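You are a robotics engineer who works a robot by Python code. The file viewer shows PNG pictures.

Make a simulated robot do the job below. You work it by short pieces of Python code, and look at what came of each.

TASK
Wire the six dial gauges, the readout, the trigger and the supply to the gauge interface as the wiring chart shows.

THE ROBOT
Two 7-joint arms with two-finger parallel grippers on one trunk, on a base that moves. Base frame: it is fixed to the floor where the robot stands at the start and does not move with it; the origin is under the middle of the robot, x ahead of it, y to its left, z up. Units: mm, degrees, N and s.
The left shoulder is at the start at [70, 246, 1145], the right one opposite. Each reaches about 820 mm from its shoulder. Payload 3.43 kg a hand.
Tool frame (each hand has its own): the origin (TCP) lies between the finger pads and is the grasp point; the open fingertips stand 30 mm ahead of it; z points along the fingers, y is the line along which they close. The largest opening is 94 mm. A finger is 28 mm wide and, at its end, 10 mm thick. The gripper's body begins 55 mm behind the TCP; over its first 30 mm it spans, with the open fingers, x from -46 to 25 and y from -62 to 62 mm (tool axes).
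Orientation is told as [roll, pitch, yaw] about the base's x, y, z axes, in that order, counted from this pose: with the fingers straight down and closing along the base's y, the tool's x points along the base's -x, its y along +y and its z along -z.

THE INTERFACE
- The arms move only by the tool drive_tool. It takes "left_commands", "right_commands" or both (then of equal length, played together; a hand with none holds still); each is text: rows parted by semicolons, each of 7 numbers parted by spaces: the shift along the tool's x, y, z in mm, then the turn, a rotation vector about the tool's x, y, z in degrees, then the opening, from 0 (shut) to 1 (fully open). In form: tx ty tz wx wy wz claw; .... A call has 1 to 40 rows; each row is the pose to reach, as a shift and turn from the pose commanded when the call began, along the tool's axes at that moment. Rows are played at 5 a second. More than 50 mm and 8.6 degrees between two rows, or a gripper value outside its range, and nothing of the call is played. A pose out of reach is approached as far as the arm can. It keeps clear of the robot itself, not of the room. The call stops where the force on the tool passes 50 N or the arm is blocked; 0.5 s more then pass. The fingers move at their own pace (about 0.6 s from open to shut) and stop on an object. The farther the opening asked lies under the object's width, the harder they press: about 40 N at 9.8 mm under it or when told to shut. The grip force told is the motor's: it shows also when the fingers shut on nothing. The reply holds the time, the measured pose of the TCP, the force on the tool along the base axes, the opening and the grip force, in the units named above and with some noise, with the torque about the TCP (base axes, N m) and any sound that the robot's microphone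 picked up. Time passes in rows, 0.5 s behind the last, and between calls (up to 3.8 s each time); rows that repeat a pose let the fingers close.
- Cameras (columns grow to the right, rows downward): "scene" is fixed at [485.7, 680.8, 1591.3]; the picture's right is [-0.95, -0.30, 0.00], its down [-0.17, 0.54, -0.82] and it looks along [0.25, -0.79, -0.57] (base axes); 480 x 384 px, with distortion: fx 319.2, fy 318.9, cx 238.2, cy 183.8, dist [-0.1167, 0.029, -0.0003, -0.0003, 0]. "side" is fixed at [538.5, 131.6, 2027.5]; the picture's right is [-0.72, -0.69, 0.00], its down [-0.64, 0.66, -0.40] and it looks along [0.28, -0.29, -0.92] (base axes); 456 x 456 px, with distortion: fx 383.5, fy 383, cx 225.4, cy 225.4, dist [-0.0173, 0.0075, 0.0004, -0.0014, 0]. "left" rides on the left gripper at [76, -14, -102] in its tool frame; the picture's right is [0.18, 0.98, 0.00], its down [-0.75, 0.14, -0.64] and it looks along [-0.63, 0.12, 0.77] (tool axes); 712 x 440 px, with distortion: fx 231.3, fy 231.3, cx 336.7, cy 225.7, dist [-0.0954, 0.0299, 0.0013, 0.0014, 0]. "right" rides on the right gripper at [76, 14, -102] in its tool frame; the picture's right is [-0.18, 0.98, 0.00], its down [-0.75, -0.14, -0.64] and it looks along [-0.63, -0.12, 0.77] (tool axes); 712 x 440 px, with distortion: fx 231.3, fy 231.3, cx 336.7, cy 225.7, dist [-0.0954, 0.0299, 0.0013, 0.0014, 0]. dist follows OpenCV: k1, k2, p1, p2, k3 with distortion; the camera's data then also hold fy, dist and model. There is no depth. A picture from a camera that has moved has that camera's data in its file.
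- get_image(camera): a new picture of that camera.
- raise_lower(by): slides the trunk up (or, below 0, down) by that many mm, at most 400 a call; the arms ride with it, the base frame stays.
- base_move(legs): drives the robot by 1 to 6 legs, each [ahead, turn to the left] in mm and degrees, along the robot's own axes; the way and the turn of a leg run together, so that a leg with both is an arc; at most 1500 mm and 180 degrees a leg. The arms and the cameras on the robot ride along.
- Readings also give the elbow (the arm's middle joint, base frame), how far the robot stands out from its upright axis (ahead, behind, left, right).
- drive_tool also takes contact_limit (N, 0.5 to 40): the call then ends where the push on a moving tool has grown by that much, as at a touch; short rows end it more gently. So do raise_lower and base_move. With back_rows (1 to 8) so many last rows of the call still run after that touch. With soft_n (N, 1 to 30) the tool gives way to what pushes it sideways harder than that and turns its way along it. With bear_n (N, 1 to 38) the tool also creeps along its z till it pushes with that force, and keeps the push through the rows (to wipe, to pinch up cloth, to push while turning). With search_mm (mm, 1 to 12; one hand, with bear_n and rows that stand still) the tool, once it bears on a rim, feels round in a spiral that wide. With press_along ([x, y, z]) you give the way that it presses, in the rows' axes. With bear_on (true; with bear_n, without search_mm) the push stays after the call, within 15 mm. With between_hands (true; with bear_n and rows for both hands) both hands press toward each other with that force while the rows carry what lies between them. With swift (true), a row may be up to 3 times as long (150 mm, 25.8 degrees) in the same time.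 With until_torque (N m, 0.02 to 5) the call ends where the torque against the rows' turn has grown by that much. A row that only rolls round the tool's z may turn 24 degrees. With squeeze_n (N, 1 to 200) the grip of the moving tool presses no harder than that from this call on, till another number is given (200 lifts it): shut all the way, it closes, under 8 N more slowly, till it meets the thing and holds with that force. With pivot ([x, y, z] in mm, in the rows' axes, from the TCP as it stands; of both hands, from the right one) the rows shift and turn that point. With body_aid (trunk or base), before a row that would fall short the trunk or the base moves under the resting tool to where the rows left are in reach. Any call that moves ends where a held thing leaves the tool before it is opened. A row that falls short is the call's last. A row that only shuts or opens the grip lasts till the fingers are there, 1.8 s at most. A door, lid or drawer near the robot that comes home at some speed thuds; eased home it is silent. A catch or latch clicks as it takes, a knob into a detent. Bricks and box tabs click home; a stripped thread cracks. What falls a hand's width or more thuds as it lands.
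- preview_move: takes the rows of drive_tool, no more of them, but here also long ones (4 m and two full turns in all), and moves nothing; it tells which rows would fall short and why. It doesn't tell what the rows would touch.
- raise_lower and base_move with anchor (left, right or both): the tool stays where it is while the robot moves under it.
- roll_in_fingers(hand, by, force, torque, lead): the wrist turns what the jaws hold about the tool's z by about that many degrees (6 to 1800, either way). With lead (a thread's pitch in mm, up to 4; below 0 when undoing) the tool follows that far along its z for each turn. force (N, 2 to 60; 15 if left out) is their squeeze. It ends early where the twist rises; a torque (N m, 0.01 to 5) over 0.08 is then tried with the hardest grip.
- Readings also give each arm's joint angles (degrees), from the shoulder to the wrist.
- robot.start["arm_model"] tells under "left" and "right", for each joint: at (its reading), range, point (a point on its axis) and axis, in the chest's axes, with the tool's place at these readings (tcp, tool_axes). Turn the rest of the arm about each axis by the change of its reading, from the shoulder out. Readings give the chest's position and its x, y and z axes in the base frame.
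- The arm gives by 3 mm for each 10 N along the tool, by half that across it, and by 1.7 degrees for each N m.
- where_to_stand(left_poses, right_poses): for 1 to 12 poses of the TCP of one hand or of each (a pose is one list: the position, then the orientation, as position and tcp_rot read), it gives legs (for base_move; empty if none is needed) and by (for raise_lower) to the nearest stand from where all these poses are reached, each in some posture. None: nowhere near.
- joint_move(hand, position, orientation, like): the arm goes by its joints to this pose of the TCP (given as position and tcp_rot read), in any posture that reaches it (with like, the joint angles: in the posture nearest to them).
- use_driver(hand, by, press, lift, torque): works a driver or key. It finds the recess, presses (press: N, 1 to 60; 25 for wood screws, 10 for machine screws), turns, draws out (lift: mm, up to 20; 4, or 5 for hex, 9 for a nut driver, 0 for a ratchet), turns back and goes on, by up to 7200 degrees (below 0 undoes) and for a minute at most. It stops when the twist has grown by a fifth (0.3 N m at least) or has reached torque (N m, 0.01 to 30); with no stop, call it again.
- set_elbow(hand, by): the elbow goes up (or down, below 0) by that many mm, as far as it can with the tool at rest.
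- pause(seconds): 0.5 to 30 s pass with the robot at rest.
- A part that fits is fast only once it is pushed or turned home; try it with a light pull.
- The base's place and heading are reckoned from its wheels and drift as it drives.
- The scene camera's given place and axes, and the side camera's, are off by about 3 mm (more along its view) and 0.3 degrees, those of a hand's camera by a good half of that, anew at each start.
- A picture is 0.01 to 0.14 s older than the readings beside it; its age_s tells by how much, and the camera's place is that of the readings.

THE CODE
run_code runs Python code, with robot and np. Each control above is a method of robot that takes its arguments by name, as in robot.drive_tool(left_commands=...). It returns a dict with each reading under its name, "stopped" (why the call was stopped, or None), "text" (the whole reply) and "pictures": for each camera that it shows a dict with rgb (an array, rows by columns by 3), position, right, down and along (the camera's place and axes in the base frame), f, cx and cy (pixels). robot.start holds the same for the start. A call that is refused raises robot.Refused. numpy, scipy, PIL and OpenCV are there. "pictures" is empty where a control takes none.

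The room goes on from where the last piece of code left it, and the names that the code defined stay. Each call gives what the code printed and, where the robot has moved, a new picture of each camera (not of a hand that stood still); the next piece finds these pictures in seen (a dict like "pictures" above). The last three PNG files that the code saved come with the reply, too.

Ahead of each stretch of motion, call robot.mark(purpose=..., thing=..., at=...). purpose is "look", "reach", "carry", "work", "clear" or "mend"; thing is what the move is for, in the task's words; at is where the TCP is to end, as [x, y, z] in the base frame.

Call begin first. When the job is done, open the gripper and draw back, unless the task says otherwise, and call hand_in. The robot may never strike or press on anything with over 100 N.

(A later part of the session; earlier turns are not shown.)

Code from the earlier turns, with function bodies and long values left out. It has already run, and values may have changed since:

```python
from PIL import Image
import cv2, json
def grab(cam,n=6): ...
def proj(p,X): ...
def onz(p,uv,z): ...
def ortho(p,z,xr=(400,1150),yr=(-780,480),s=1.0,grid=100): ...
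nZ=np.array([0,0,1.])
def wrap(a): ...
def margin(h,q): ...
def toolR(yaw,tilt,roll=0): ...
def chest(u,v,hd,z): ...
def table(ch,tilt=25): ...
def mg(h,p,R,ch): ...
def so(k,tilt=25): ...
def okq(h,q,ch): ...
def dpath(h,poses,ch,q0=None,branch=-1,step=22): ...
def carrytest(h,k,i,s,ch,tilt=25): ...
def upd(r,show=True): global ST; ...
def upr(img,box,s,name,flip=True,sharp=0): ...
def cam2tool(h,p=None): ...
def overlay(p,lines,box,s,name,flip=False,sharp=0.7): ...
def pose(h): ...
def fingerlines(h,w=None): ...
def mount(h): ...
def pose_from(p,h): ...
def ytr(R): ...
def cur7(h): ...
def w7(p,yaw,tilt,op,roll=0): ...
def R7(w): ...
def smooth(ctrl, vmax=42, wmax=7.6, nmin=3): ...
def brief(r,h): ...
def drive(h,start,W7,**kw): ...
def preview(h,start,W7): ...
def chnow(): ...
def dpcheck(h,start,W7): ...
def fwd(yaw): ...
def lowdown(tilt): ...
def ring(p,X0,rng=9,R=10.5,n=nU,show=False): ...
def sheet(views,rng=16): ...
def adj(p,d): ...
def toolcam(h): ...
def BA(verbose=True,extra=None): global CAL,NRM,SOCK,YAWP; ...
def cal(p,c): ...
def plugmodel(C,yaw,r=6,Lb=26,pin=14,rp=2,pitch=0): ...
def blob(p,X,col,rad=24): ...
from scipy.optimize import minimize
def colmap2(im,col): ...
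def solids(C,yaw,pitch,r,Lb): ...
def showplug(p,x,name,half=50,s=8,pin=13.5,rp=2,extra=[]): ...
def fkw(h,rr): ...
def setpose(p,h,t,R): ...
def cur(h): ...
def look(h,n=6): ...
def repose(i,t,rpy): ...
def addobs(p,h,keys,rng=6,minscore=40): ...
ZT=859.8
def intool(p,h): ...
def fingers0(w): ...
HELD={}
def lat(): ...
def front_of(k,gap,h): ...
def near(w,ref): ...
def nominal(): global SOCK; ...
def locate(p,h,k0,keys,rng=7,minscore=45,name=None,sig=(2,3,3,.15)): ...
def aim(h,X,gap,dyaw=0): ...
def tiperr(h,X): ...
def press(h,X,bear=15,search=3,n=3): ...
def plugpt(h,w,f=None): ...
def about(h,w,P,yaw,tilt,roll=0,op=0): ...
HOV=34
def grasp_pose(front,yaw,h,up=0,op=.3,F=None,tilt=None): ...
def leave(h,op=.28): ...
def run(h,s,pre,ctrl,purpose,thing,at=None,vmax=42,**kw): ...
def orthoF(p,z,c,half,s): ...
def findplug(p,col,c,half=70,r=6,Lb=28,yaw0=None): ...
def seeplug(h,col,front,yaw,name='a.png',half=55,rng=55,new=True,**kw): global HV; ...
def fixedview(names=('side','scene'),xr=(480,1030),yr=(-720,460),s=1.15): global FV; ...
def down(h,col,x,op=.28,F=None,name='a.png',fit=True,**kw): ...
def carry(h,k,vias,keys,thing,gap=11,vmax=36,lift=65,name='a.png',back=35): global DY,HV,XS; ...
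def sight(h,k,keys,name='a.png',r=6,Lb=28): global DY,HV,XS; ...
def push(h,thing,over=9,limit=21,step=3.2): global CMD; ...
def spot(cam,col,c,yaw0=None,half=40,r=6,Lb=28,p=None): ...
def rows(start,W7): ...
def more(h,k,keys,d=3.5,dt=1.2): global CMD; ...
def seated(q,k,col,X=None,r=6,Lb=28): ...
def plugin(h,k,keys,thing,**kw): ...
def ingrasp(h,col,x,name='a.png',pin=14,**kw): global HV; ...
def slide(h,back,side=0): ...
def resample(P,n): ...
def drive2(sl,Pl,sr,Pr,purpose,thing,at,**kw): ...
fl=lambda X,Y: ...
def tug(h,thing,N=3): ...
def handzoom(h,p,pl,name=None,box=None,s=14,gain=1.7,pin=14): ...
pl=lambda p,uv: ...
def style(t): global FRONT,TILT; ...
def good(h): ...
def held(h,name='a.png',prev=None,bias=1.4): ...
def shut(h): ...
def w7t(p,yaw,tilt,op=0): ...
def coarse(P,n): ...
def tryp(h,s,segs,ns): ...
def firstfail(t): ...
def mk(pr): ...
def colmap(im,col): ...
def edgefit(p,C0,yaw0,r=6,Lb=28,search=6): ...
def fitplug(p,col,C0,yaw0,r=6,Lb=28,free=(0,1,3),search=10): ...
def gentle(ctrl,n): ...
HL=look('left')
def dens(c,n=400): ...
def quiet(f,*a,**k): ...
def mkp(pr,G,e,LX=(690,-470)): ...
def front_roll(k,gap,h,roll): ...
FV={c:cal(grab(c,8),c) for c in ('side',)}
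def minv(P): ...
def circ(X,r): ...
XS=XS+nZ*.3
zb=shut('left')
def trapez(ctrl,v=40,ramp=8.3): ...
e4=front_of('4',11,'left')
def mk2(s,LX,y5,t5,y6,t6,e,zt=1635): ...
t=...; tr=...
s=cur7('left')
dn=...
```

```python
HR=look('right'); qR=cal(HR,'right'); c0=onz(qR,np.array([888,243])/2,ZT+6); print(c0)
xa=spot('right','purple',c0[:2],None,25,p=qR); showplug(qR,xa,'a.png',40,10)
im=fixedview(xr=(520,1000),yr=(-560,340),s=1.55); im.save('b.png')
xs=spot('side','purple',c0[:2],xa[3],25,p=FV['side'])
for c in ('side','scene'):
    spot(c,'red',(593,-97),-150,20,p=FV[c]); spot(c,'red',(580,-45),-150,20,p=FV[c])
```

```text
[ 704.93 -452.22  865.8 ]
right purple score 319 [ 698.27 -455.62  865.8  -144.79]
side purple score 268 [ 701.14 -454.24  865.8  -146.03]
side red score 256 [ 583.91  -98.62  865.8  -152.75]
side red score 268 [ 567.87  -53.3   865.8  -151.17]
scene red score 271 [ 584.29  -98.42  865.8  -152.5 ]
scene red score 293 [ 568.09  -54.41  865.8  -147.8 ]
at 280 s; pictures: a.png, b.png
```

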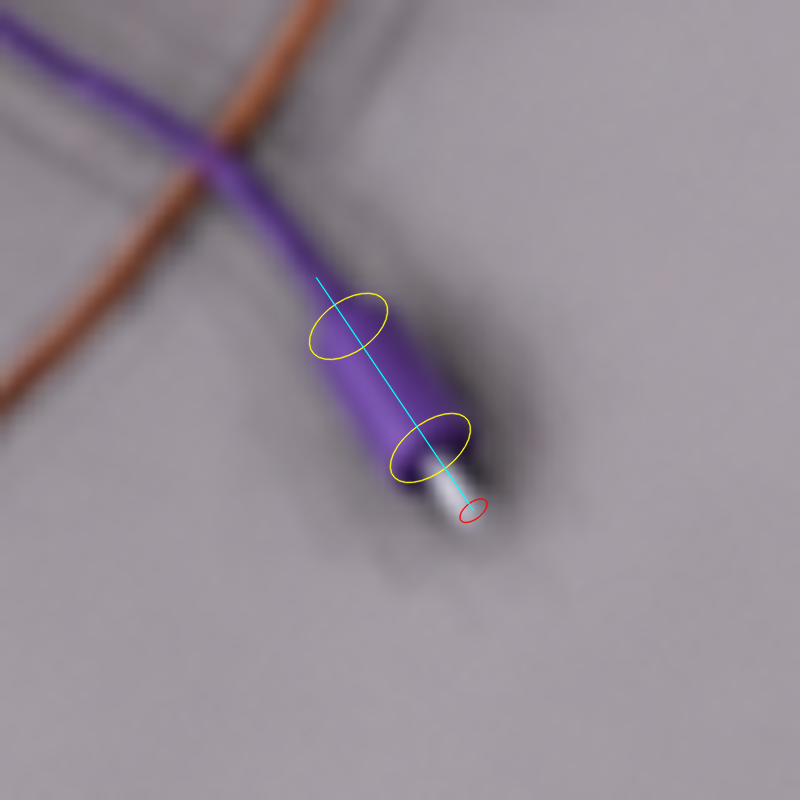

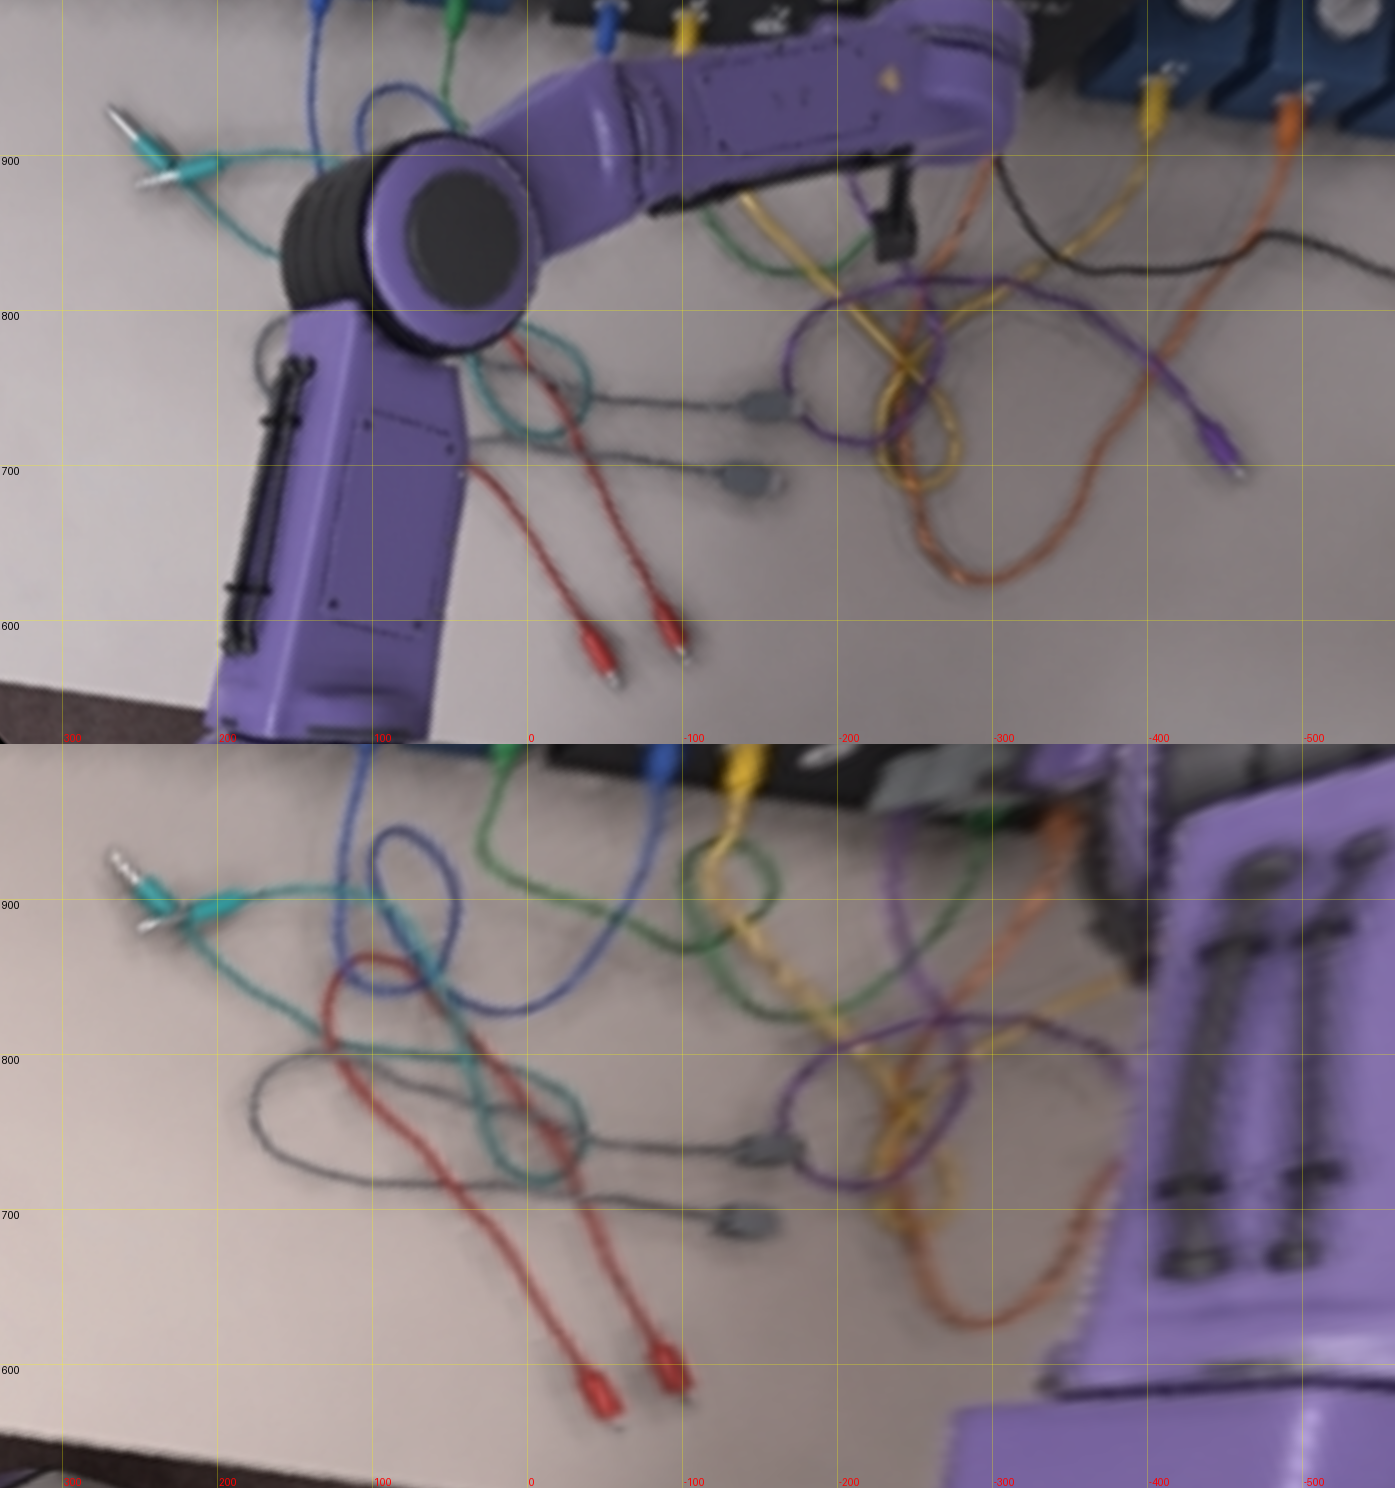

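```python
style(12); sr=cur7('right'); s,o,u=leave('left')
gr=grasp_pose((698,-455.5),-145,'right',HOV+8,.33); Gr=grasp_pose((698,-455.5),-145,'right',0,.33)
PR_=smooth([sr,w7t([670,-530,1070],-55,12,.33),w7t([715,-450,1000],-125,12,.33),gr])
HELD['right']=dict(front=23,pin=14,down=lowdown(12)-6,tilt=12,r=6,Lb=28); eF=front_of('F',11,'right')
CF=smooth([Gr,w7t(Gr[:3]+[0,0,70],-145,12),w7t([760,-520,985],-60,12),w7t(eF[:3]-NRM*35+[0,0,10],YAWP,12),eF])
t=tryp('right',sr,[PR_,[gr,Gr],CF],[16,1,16])
mid=w7t([770,-110,1060],-25,2,.3)
qq=cal(setpose(HL,'left',mid[:3],R7(mid)),'left'); print(np.round(proj(qq,np.array([[700,-30,865],[720,60,865],[800,130,865],[860,100,880],[890,220,865],[760,180,865]],float))))
style(22)
for xy,yw in (((581,-100),-152),((565,-55),-150)):
    g=grasp_pose(xy,yw,'left',HOV,.33); G=grasp_pose(xy,yw,'left',0,.33)
    t=tryp('left',s,[smooth([o,u,mid]),smooth([mid,w7t([680,-60,1020],-100,15,.33),g]),[g,G]],[8,14,1])
```

```text
[16, 17, 33] every row is in reach
[[397.  23.]
 [489.  21.]
 [540.  91.]
 [510. 149.]
 [590. 146.]
 [616.  28.]]
[7, 21, 22] every row is in reach
[7, 21, 22] every row is in reach
at 280 s; pictures: scene, side
```

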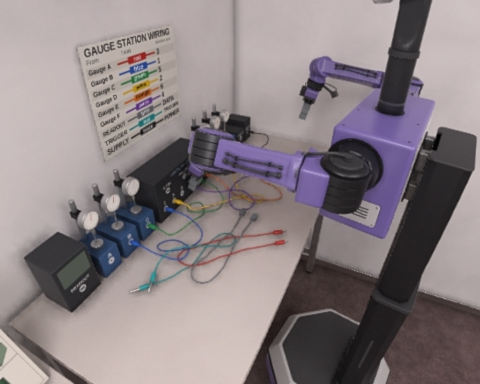

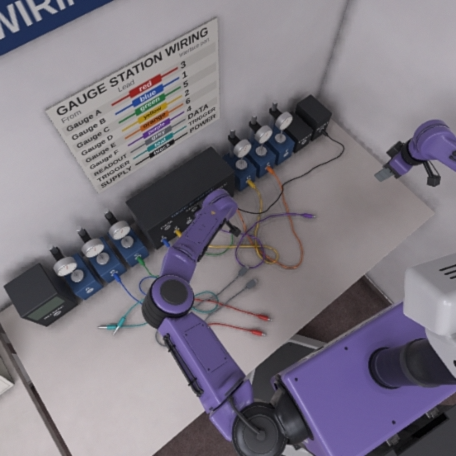

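```python
style(12); QP=qR
Pl=np.array([o,o]+list(smooth([o,u,w7t([850,-160,1045],-12,14,.3),mid],vmax=16)))
print(len(Pl),len(PR_))
r=drive2(s,Pl,sr,PR_,'reach','purple lead, loose plug (left hand on its way to the red lead)',Gr[:3])
HV=look('right'); HL=look('left'); qL=cal(HL,'left')
ortho(qL,ZT+6,(660,960),(-170,280),3.2,0).save('b.png')
Image.fromarray(HL['rgb']).crop((330,0,712,200)).rotate(180).resize((1528,800),Image.BICUBIC).save('c.png')
q=cal(HV,'right'); x=fitplug(q,'purple',[698,-455.5,ZT+6],-145,search=5,Lb=28); print(x); showplug(q,x,'a.png',60,8)
```

```text
19 22
preview 22 every row is in reach
t=285.6 stop=None pos=[767.5, -109.7, 1062.6] rot=[0.0, -1.6, -25.4] F=[-0.4, -0.3, 0.1] T=[0.0, 0.02, 0.06] w=27.4 g=0.0 q=[113.2, 36.9, 66.3, 111.5, -51.3, -88.5, 87.1] el=[713.2, 212.4, 1331.8] chest=[305.9, -75.1, 1244.7]
   >> left joints allow a turn about the tool's z of: [300.0, -150.0] | right joints allow a turn about the tool's z of: [30.0, -360.0]
t=285.6 stop=None pos=[714.4, -443.3, 934.1] rot=[0.2, -12.1, -145.1] F=[0.4, -0.7, 0.0] T=[0.0, 0.0, -0.01] w=30.2 g=0.1 q=[123.7, 6.8, 13.6, 93.3, -21.2, -53.1, 172.9] el=[533.3, -435.4, 1380.5] chest=[305.9, -75.1, 1244.7]
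   >> left joints allow a turn about the tool's z of: [300.0, -150.0] | right joints allow a turn about the tool's z of: [30.0, -360.0]
[ 696.38 -455.98  865.8  -145.24    0.      6.     28.  ]
at 286 s; pictures: scene, right, left, side, b.png, c.png, a.png
```

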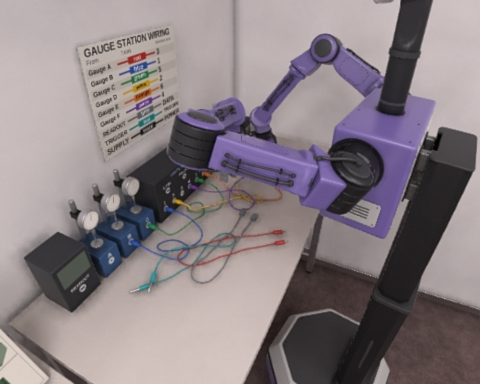

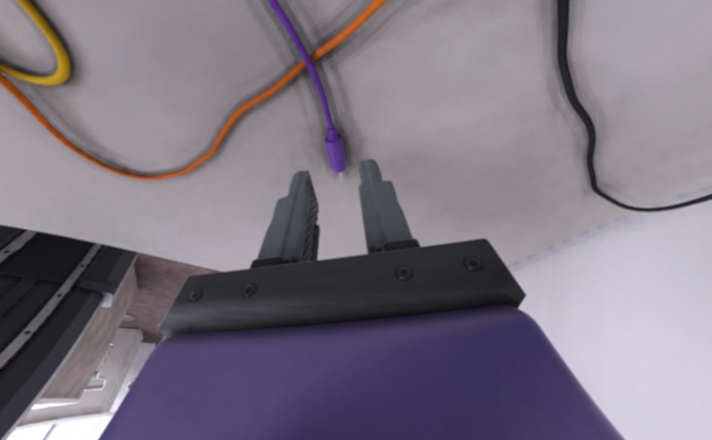

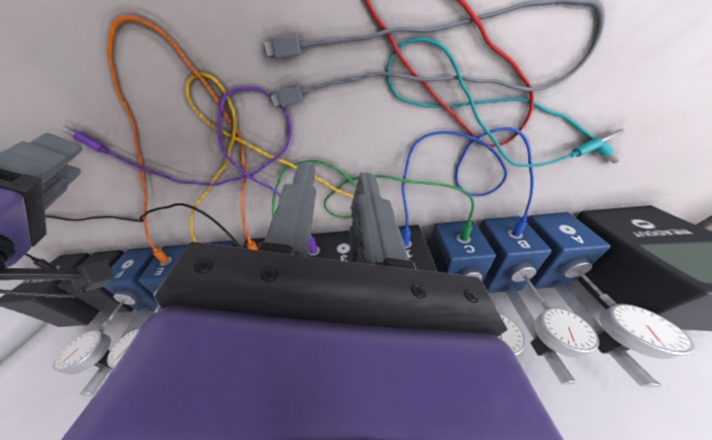

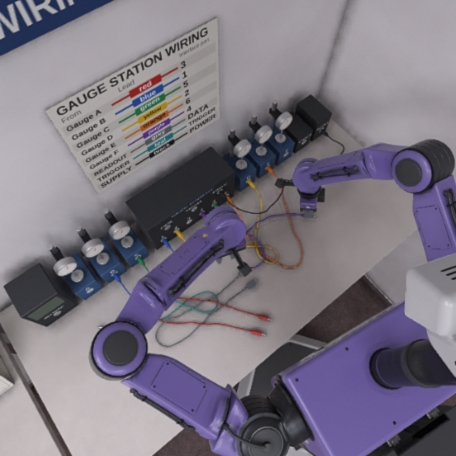

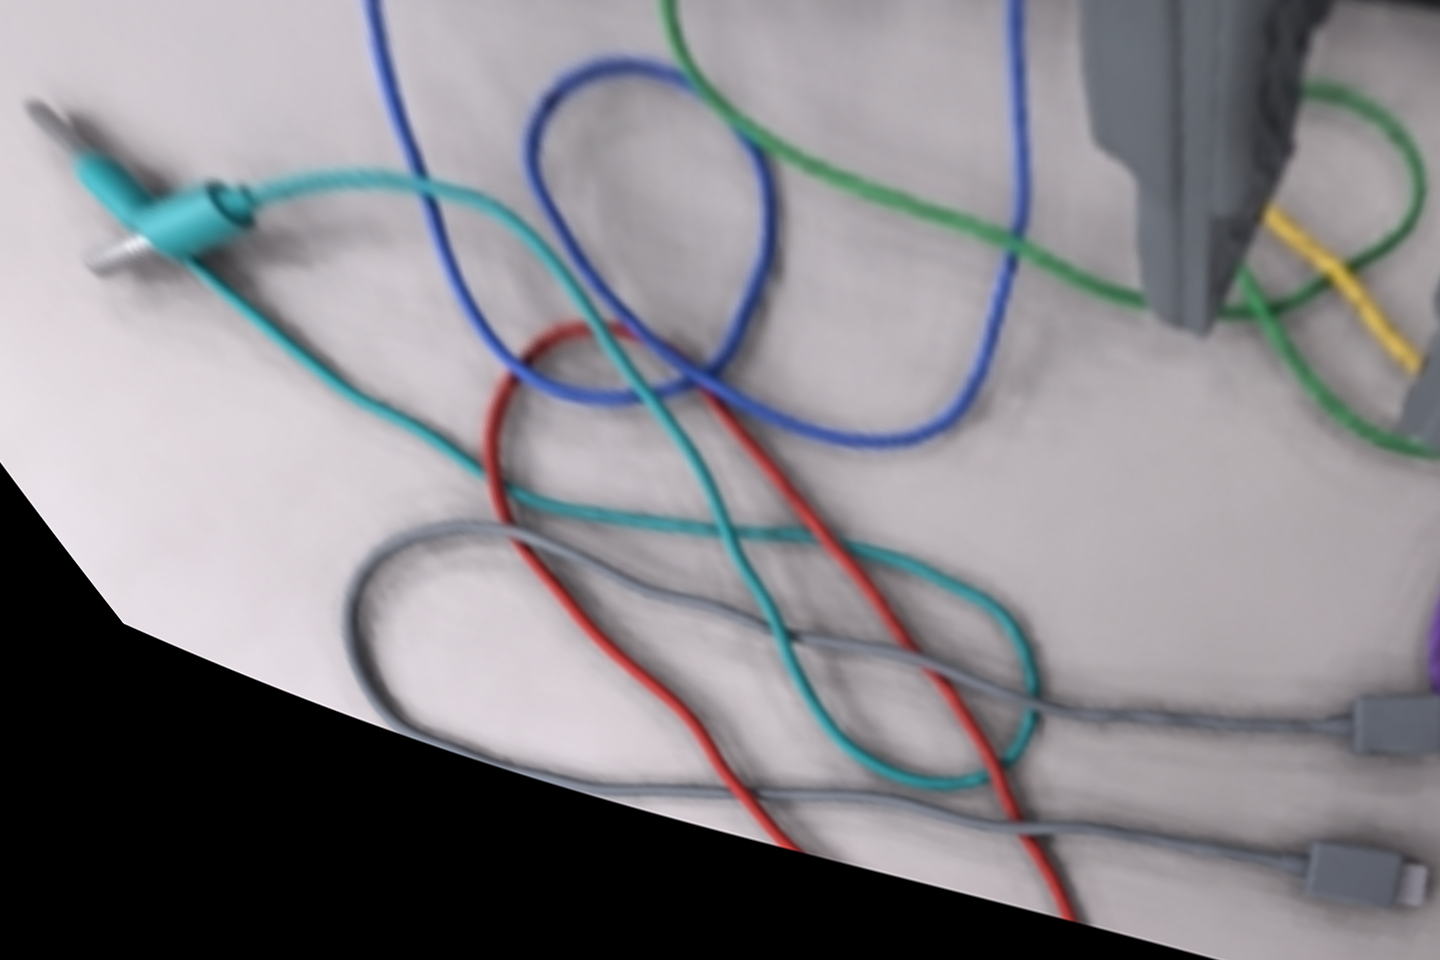

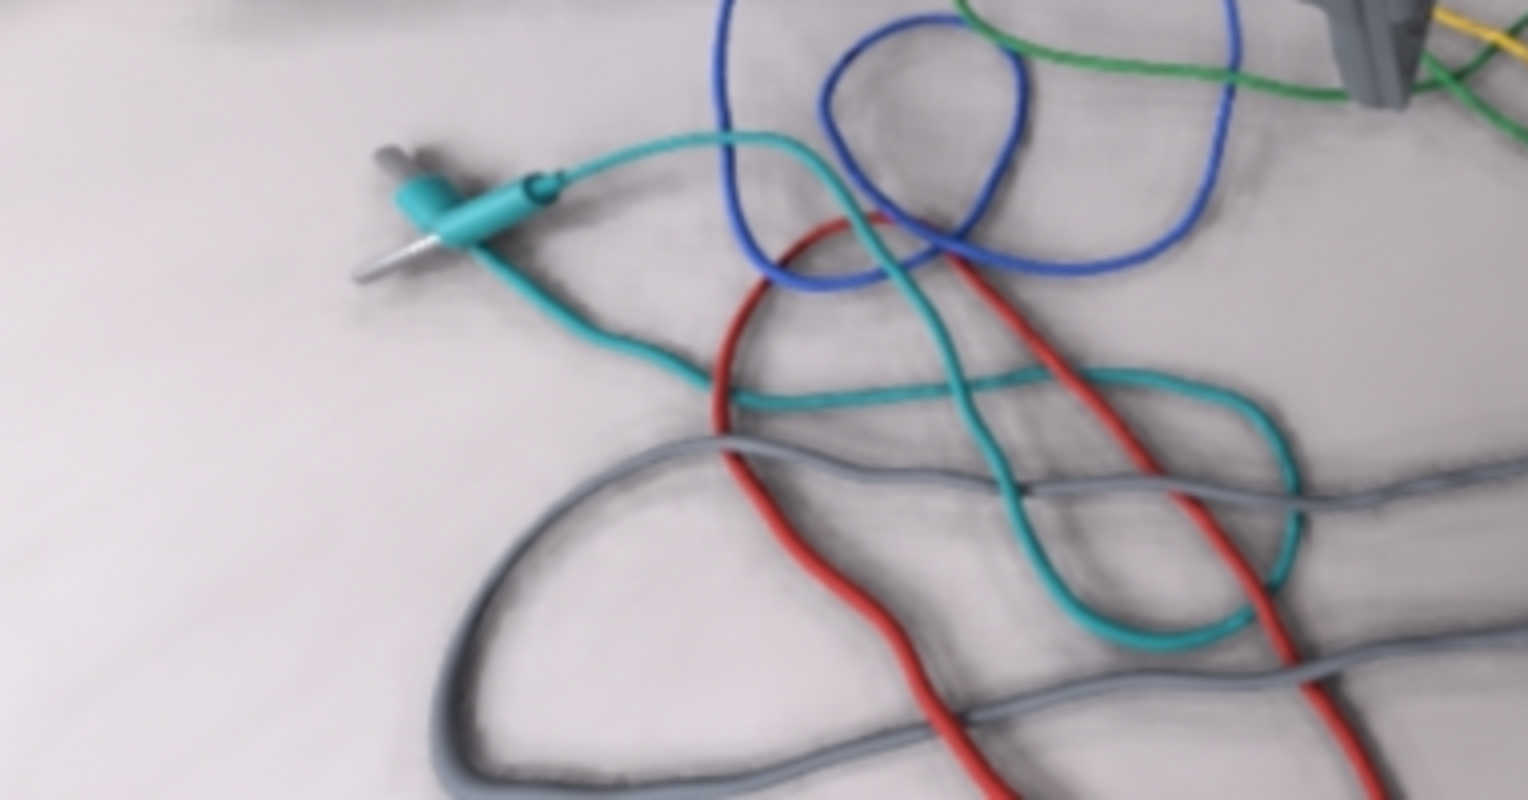

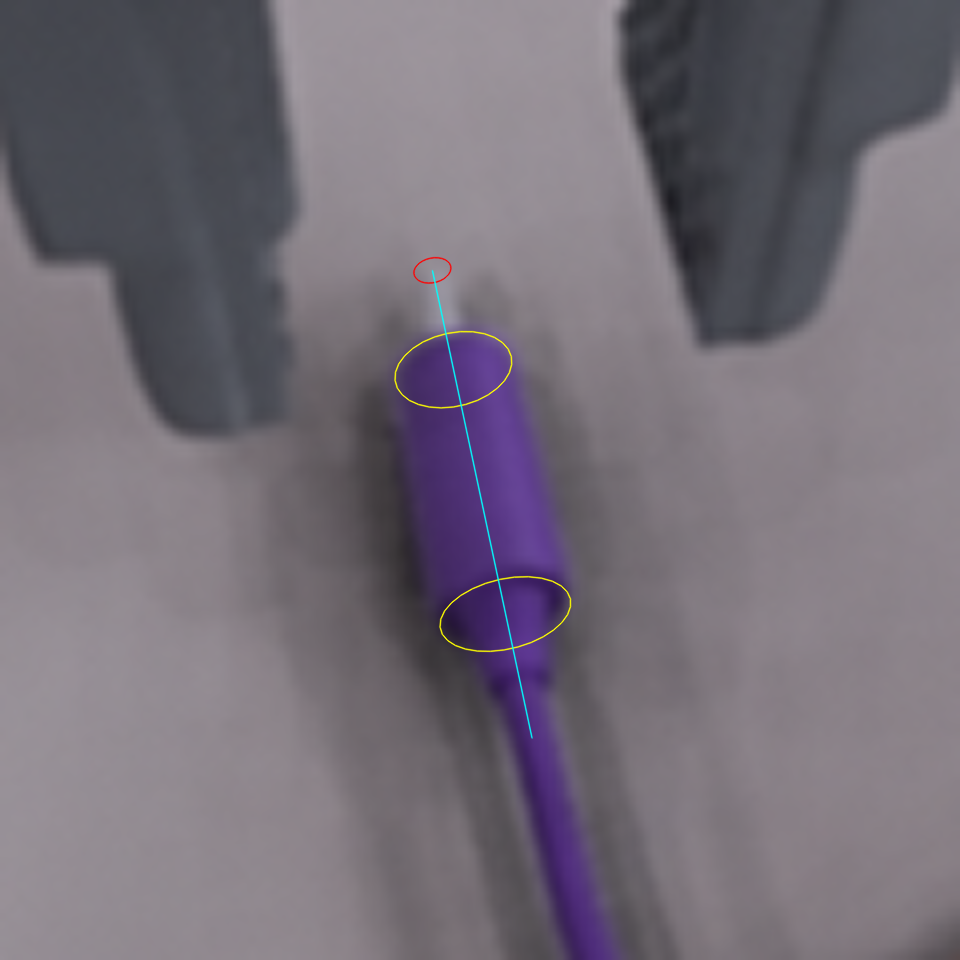

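```python
def multifit(views,col,x0,r=6,Lb=28,pitches=np.arange(-24,9,4)):
    out=[]
    for p in views:
        C0=x0[:3]; uv=proj(p,np.vstack(solids(C0,x0[3],0,r+8,Lb+8)[:1]+[C0+fwd(x0[3])*8])); a0,b0=np.maximum(np.floor(uv.min(0)-3).astype(int),0); a1,b1=np.ceil(uv.max(0)+3).astype(int)
        M=colmap(p['f32'],col)[b0:b1,a0:a1]; hi=np.percentile(M,96); lo=np.percentile(M,30); M=np.clip((M-lo)/(hi-lo)*1.25-.12,0,1); out.append((p,M,a0,b0))
    def rend(v,x,sh):
        p,M,a0,b0=v; ss=6; im=np.zeros((M.shape[0]*ss,M.shape[1]*ss),np.uint8)
        for S in solids(x[:3],x[3],x[4],r,Lb):
            h=cv2.convexHull((((proj(p,S)+sh-[a0,b0])+.5)*ss-.5).astype(np.float32)); cv2.fillConvexPoly(im,np.round(h*16).astype(np.int32),255,cv2.LINE_8,4)
        return cv2.GaussianBlur(cv2.resize(im.astype(np.float32)/255,M.shape[::-1],interpolation=cv2.INTER_AREA),(0,0),.7)
    res=[]
    for ph in pitches:
        x=np.r_[x0[:4],ph]; row=[]
        for v in out:
            so=minimize(lambda sh:((rend(v,x,sh)-v[1])**2).sum(),np.zeros(2),method='Nelder-Mead',options=dict(initial_simplex=np.array([[0,0],[1.5,0],[0,1.5]]),xatol=.03,fatol=.003)); row.append((round(so.fun,1),np.round(so.x,1)))
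        print(ph,row); res.append(row)
    return res
_=multifit([q,QP,qL],'purple',x)
x2=x.copy(); x2[4]=-12; a=showplug(qL,x2,None,30,12); x2[4]=0; b=showplug(qL,x2,None,30,12); Image.fromarray(np.hstack([a,b])).save('a.png')
```

```text
-24 [(np.float64(144.3), array([-0.4, -6.6])), (np.float64(14.5), array([-0.6, -0.1])), (np.float64(116.4), array([ 3.4, -2. ]))]
-20 [(np.float64(110.7), array([-0.2, -5.1])), (np.float64(14.7), array([-0.5, -0. ])), (np.float64(92.2), array([ 2.9, -1.7]))]
-16 [(np.float64(80.3), array([-0.1, -3.9])), (np.float64(14.9), array([-0.4,  0.2])), (np.float64(67.6), array([ 2. , -1.7]))]
-12 [(np.float64(54.7), array([-0. , -2.7])), (np.float64(15.1), array([-0.3,  0.5])), (np.float64(43.3), array([ 1.3, -1.4]))]
-8 [(np.float64(34.8), array([ 0. , -1.8])), (np.float64(15.5), array([-0.2,  0.6])), (np.float64(22.4), array([ 0.5, -1.1]))]
-4 [(np.float64(21.6), array([-0. , -1.1])), (np.float64(16.0), array([0. , 0.9])), (np.float64(9.7), array([-0.2, -0.6]))]
0 [(np.float64(13.1), array([-0.1, -0.5])), (np.float64(17.0), array([0.3, 1.3])), (np.float64(8.9), array([-0.9, -0.3]))]
4 [(np.float64(10.2), array([-0.1,  0.4])), (np.float64(18.4), array([0.5, 1.6])), (np.float64(19.8), array([-1.5,  0.2]))]
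8 [(np.float64(12.0), array([-0.2,  1. ])), (np.float64(20.6), array([0.7, 1.9])), (np.float64(38.4), array([-2.4,  0.6]))]
at 286 s; pictures: a.png
```

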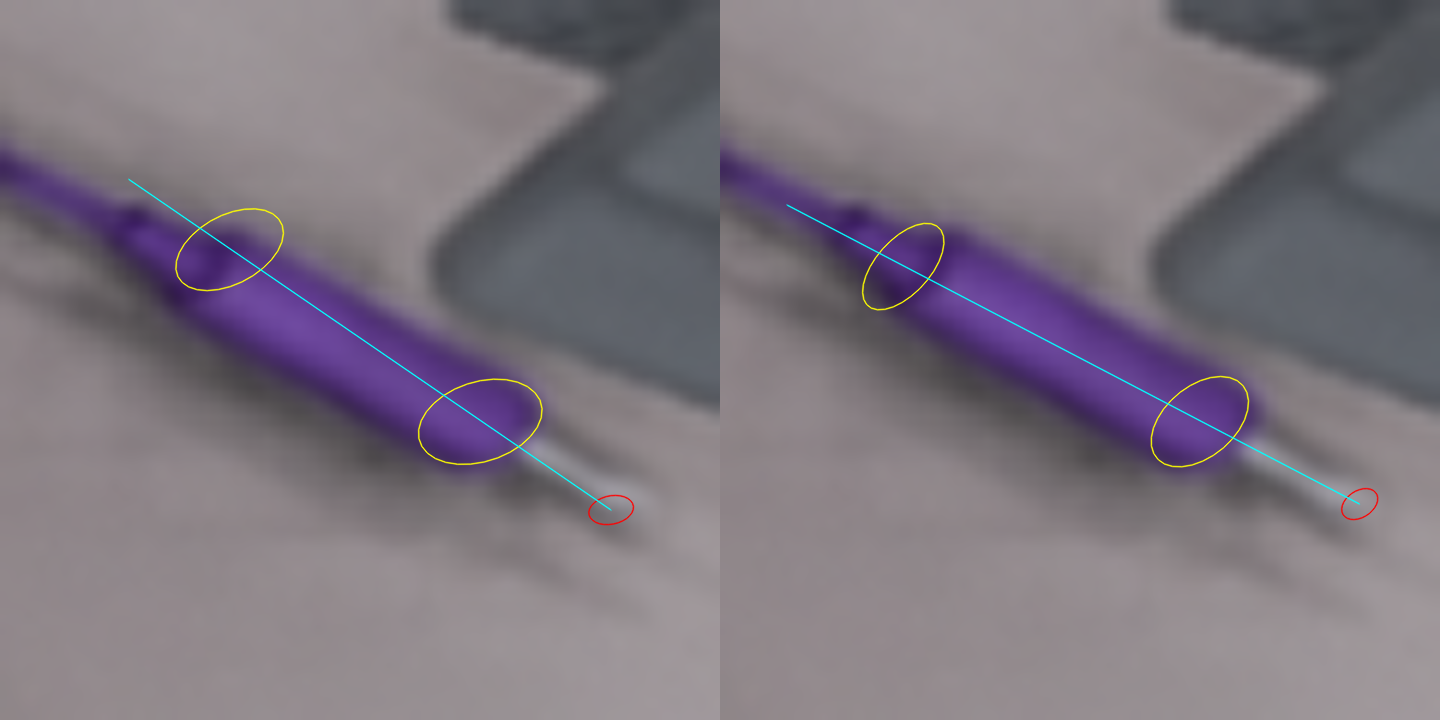

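```python
style(12); x=down('right','purple',x)
if good('right'):
    HELD['right']['front']+=1; zb=shut('right'); Image.fromarray(zb).save('c.png')
```

```text
t=288.6 stop=stopped in row 10 (right hand): the force on the tool changed by as much as was asked; the commanded pose now lies on the row's line, as far along as the tool got pos=[715.0, -441.5, 892.0] rot=[-0.2, -11.9, -144.9] F=[0.3, 0.1, 0.9] T=[0.03, 0.01, 0.0] w=26.9 g=0.0 q=[118.2, -2.8, 5.3, 89.1, -7.4, -45.5, 160.8] el=[560.7, -393.7, 1357.3] chest=[305.9, -75.2, 1244.7]
   >> right joints allow a turn about the tool's z of: [30.0, -360.0] | stopped in row 10 (right hand): the force on the tool changed by as much as was asked; the commanded pose now lies on the row's line, as far along as the tool got
off [ 0.14  1.65 -0.06  0.3  -0.1  -0.2 ]
in fingers: front 23.7 side 0.8 dyaw 0.5 z off -0.0
t=289.2 stop=None pos=[715.1, -441.6, 892.0] rot=[-0.2, -11.8, -144.9] F=[-0.1, -0.8, -0.3] T=[0.02, -0.01, -0.01] w=11.3 g=40.0 q=[118.2, -2.8, 5.3, 89.1, -7.4, -45.4, 160.8] el=[560.7, -393.7, 1357.3] chest=[305.9, -75.1, 1244.7]
   >> right joints allow a turn about the tool's z of: [30.0, -360.0]
at 289 s; pictures: scene, right, side, a.png, c.png
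```

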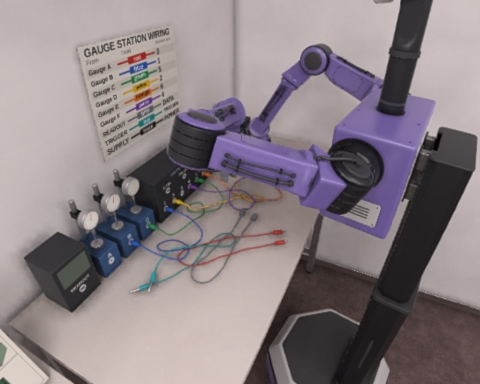

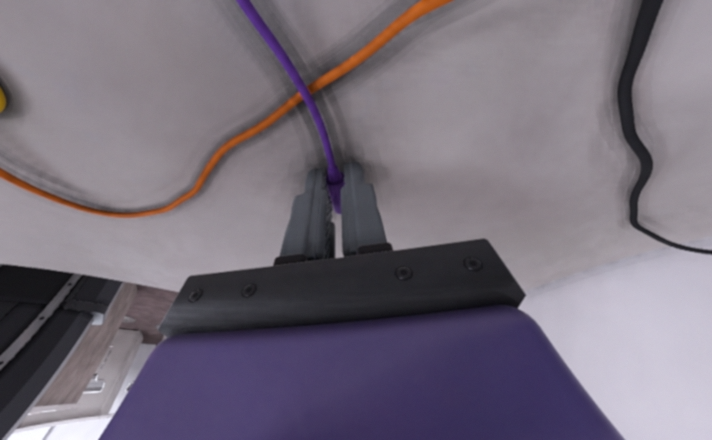

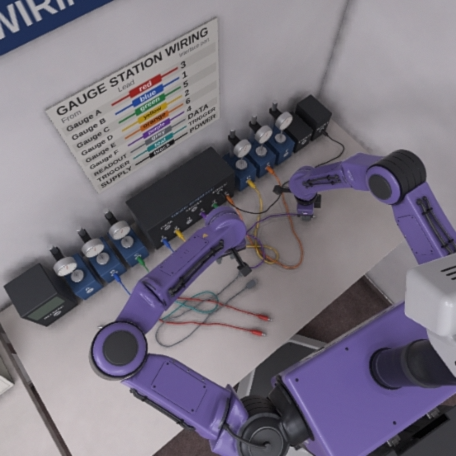

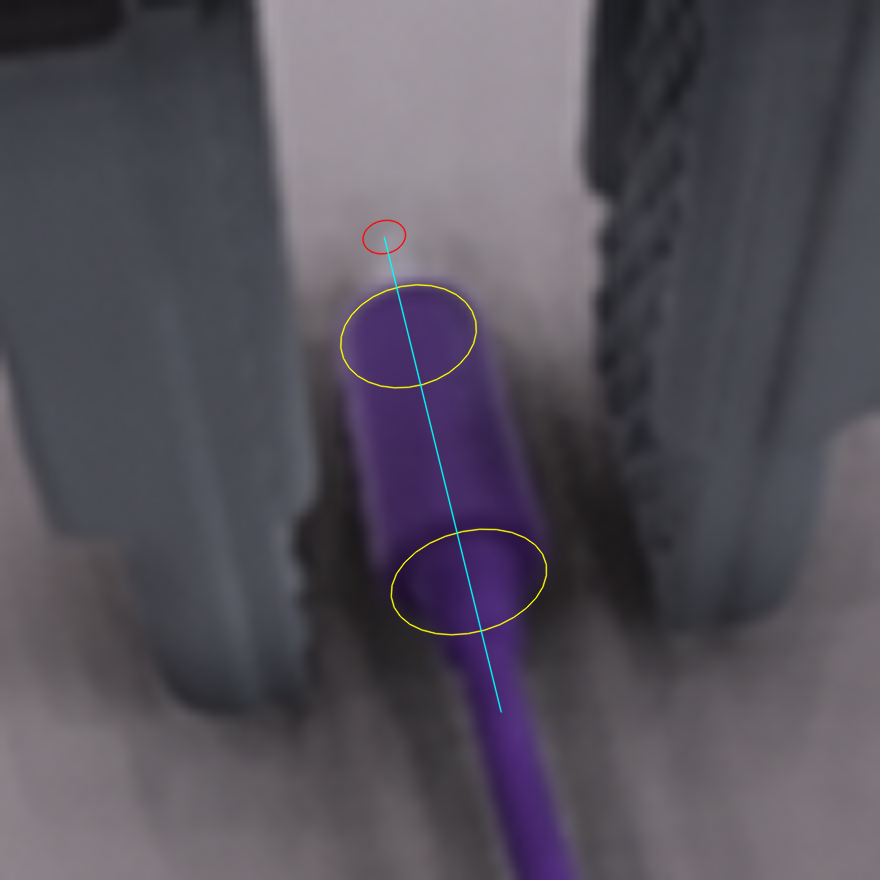

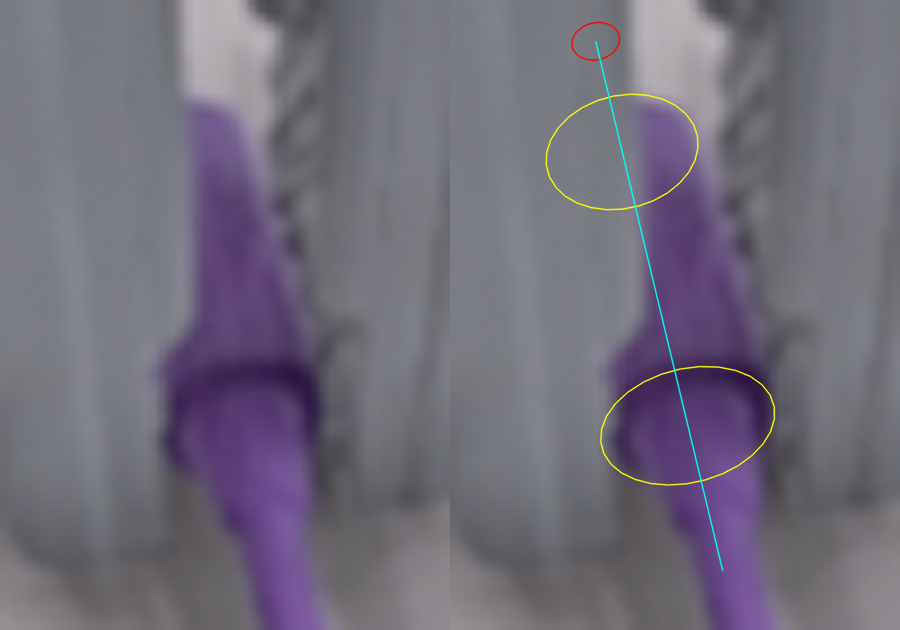

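```python
HELD['right']['front']-=.4
r=carry('right','F',[([765,-525,985],-60)],['F','E','T','D'],'purple lead plug to gauge F',lift=70)
held('right','c.png',prev=zb,bias=0)
```

```text
preview 22 rows: every row is in reach
t=294.0 stop=None pos=[857.0, -553.4, 932.5] rot=[-0.2, -11.9, -8.2] F=[0.6, -0.3, -0.1] T=[0.0, 0.01, 0.03] w=11.3 g=40.0 q=[101.5, 25.8, 37.6, 57.6, -38.5, -55.1, 22.6] el=[524.4, -516.0, 1278.4] chest=[306.2, -74.9, 1244.4]
   >> right joints allow a turn about the tool's z of: [180.0, -200.0]
landed off by [ 0.82 -0.21  1.34 -0.27  0.   -0.2 ]
locate F from ['E', 'T', 'D'] du dv dz dyaw [ 0.26  0.16 -1.31  0.07] sd [0.24 0.18 0.19 0.1 ] res px [ 0.05 -0.11 -0.04 -0.01 -0.02  0.12]
tip in/left/up [-10.42  -0.53   2.65]
at 294 s; pictures: scene, right, side, b.png, a.png, c.png
```

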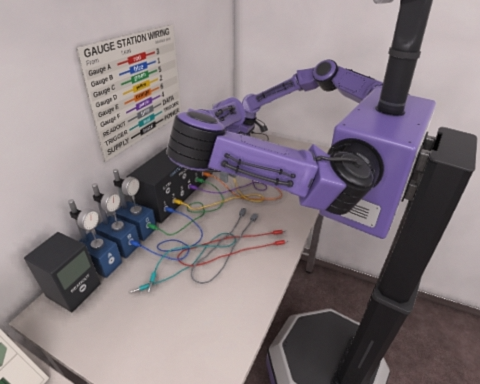

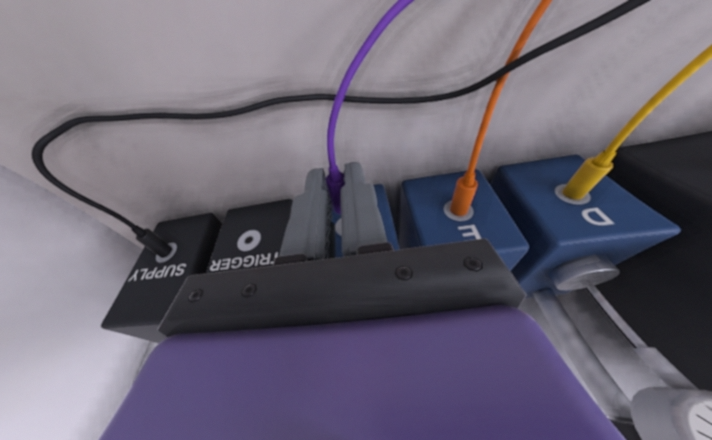

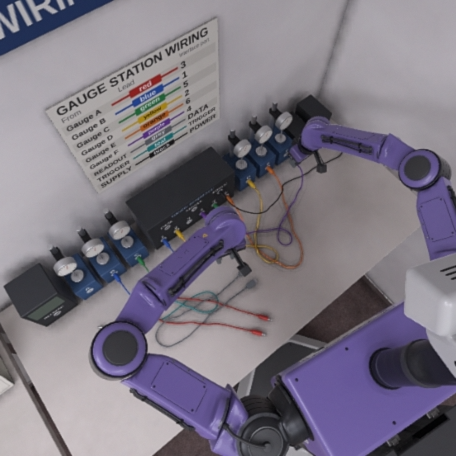

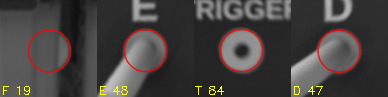

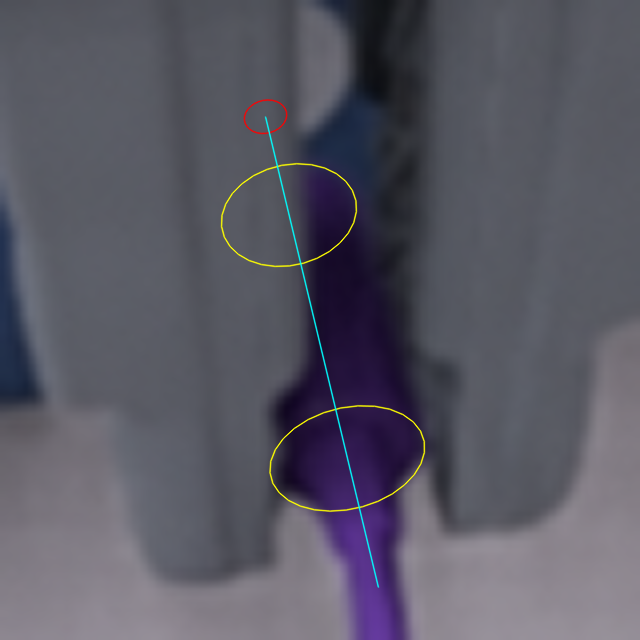

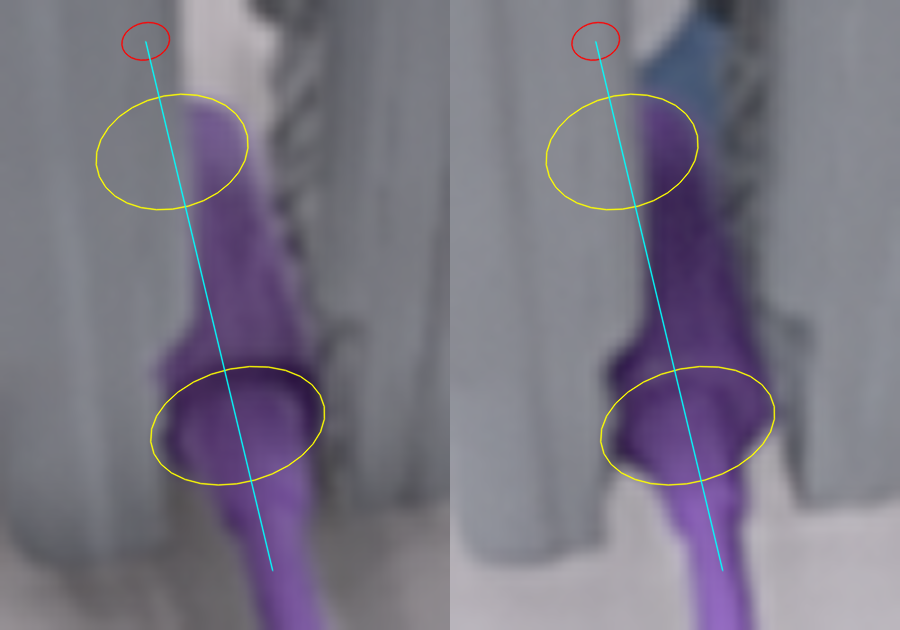

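```python
XS=XS+nZ*.3
f=plugin('right','F',['E','T','D'],'purple lead plug in gauge F',over=8)
```

```text
t=296.8 stop=None pos=[882.2, -556.8, 930.1] rot=[0.1, -11.6, -7.6] F=[-16.5, 5.7, 1.1] T=[0.13, 0.29, 0.02] w=11.3 g=39.6 q=[94.1, 20.1, 41.8, 41.8, -32.7, -61.8, 17.3] el=[544.5, -490.1, 1243.8] chest=[303.1, -75.3, 1244.9]
   >> right joints allow a turn about the tool's z of: [170.0, -190.0] | heard: snap
tip in/left/up [14.87  0.18 -0.25] mean F [-16.39, 5.24, 1.65]
locate F from ['E', 'T', 'D'] du dv dz dyaw [ 0.54  0.24 -1.4   0.03] sd [0.2  0.18 0.17 0.08] res px [ 0.23 -0.06 -0.08  0.08 -0.11 -0.01]
tip in/left/up [14.59  0.1   0.14]
t=297.9 stop=None pos=[881.8, -556.7, 929.7] rot=[0.0, -12.5, -7.8] F=[7.0, 0.0, -0.3] T=[-0.01, -0.19, 0.01] w=11.3 g=39.7 q=[96.5, 21.9, 40.3, 46.8, -34.4, -58.6, 18.4] el=[537.8, -498.4, 1254.0] chest=[307.1, -75.7, 1245.7]
   >> right joints allow a turn about the tool's z of: [170.0, -200.0]
PULL N 4.9 [ 4.86 -0.55  0.53] depth 14.59 -> [14.59 -0.05  0.35]
at 298 s; pictures: scene, right, side, b.png, a.png
```

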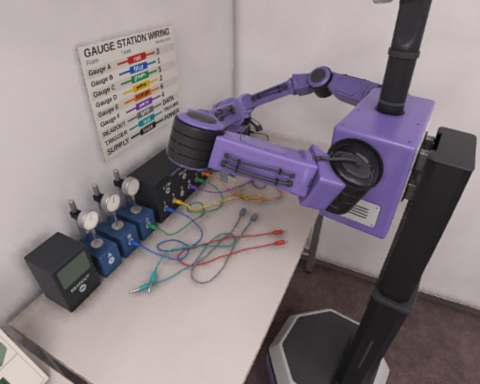

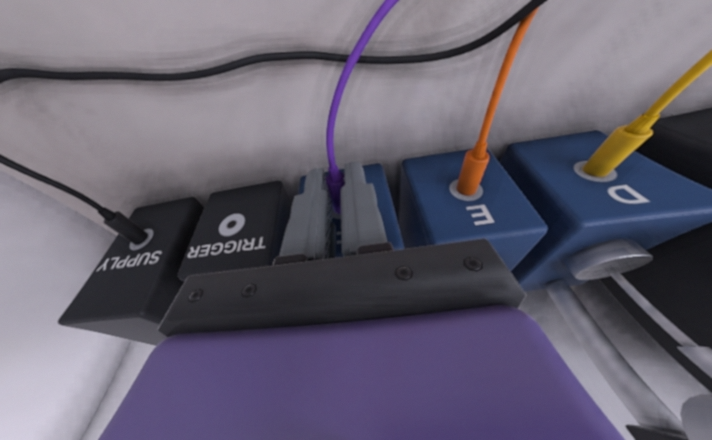

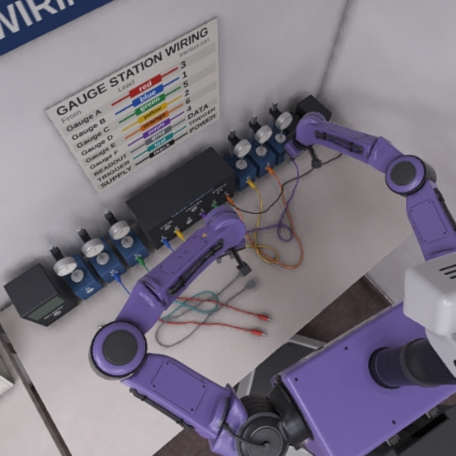

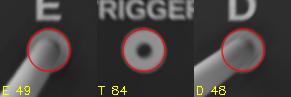

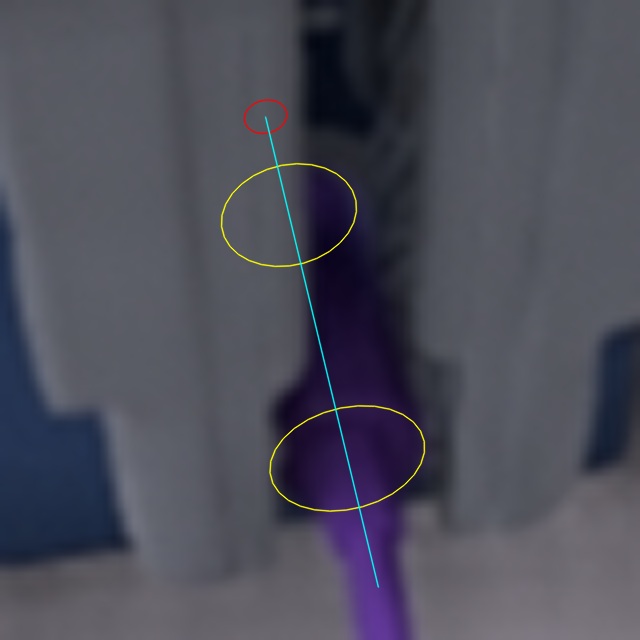

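```python
HL=look('left',10); qL=cal(HL,'left'); QL0=qL
FV={c:cal(grab(c,12),c) for c in ('side','scene')}
def crop(p,X,half,s):
    u=proj(p,np.array(X,float))[0]; b=(int(u[0]-half),int(u[1]-half),int(u[0]+half),int(u[1]+half)); print(b,s)
    return upr(p['f32'],b,s,None,flip=False,sharp=.8)
Xc=[897,225,872]
Image.fromarray(crop(qL,Xc,40,12)).save('a.png'); Image.fromarray(crop(FV['side'],Xc,24,20)).save('b.png'); Image.fromarray(crop(FV['scene'],Xc,24,20)).save('c.png')
```

```text
(553, 111, 633, 191) 12
(91, 299, 139, 347) 20
(123, 257, 171, 305) 20
at 298 s; pictures: a.png, b.png, c.png
```

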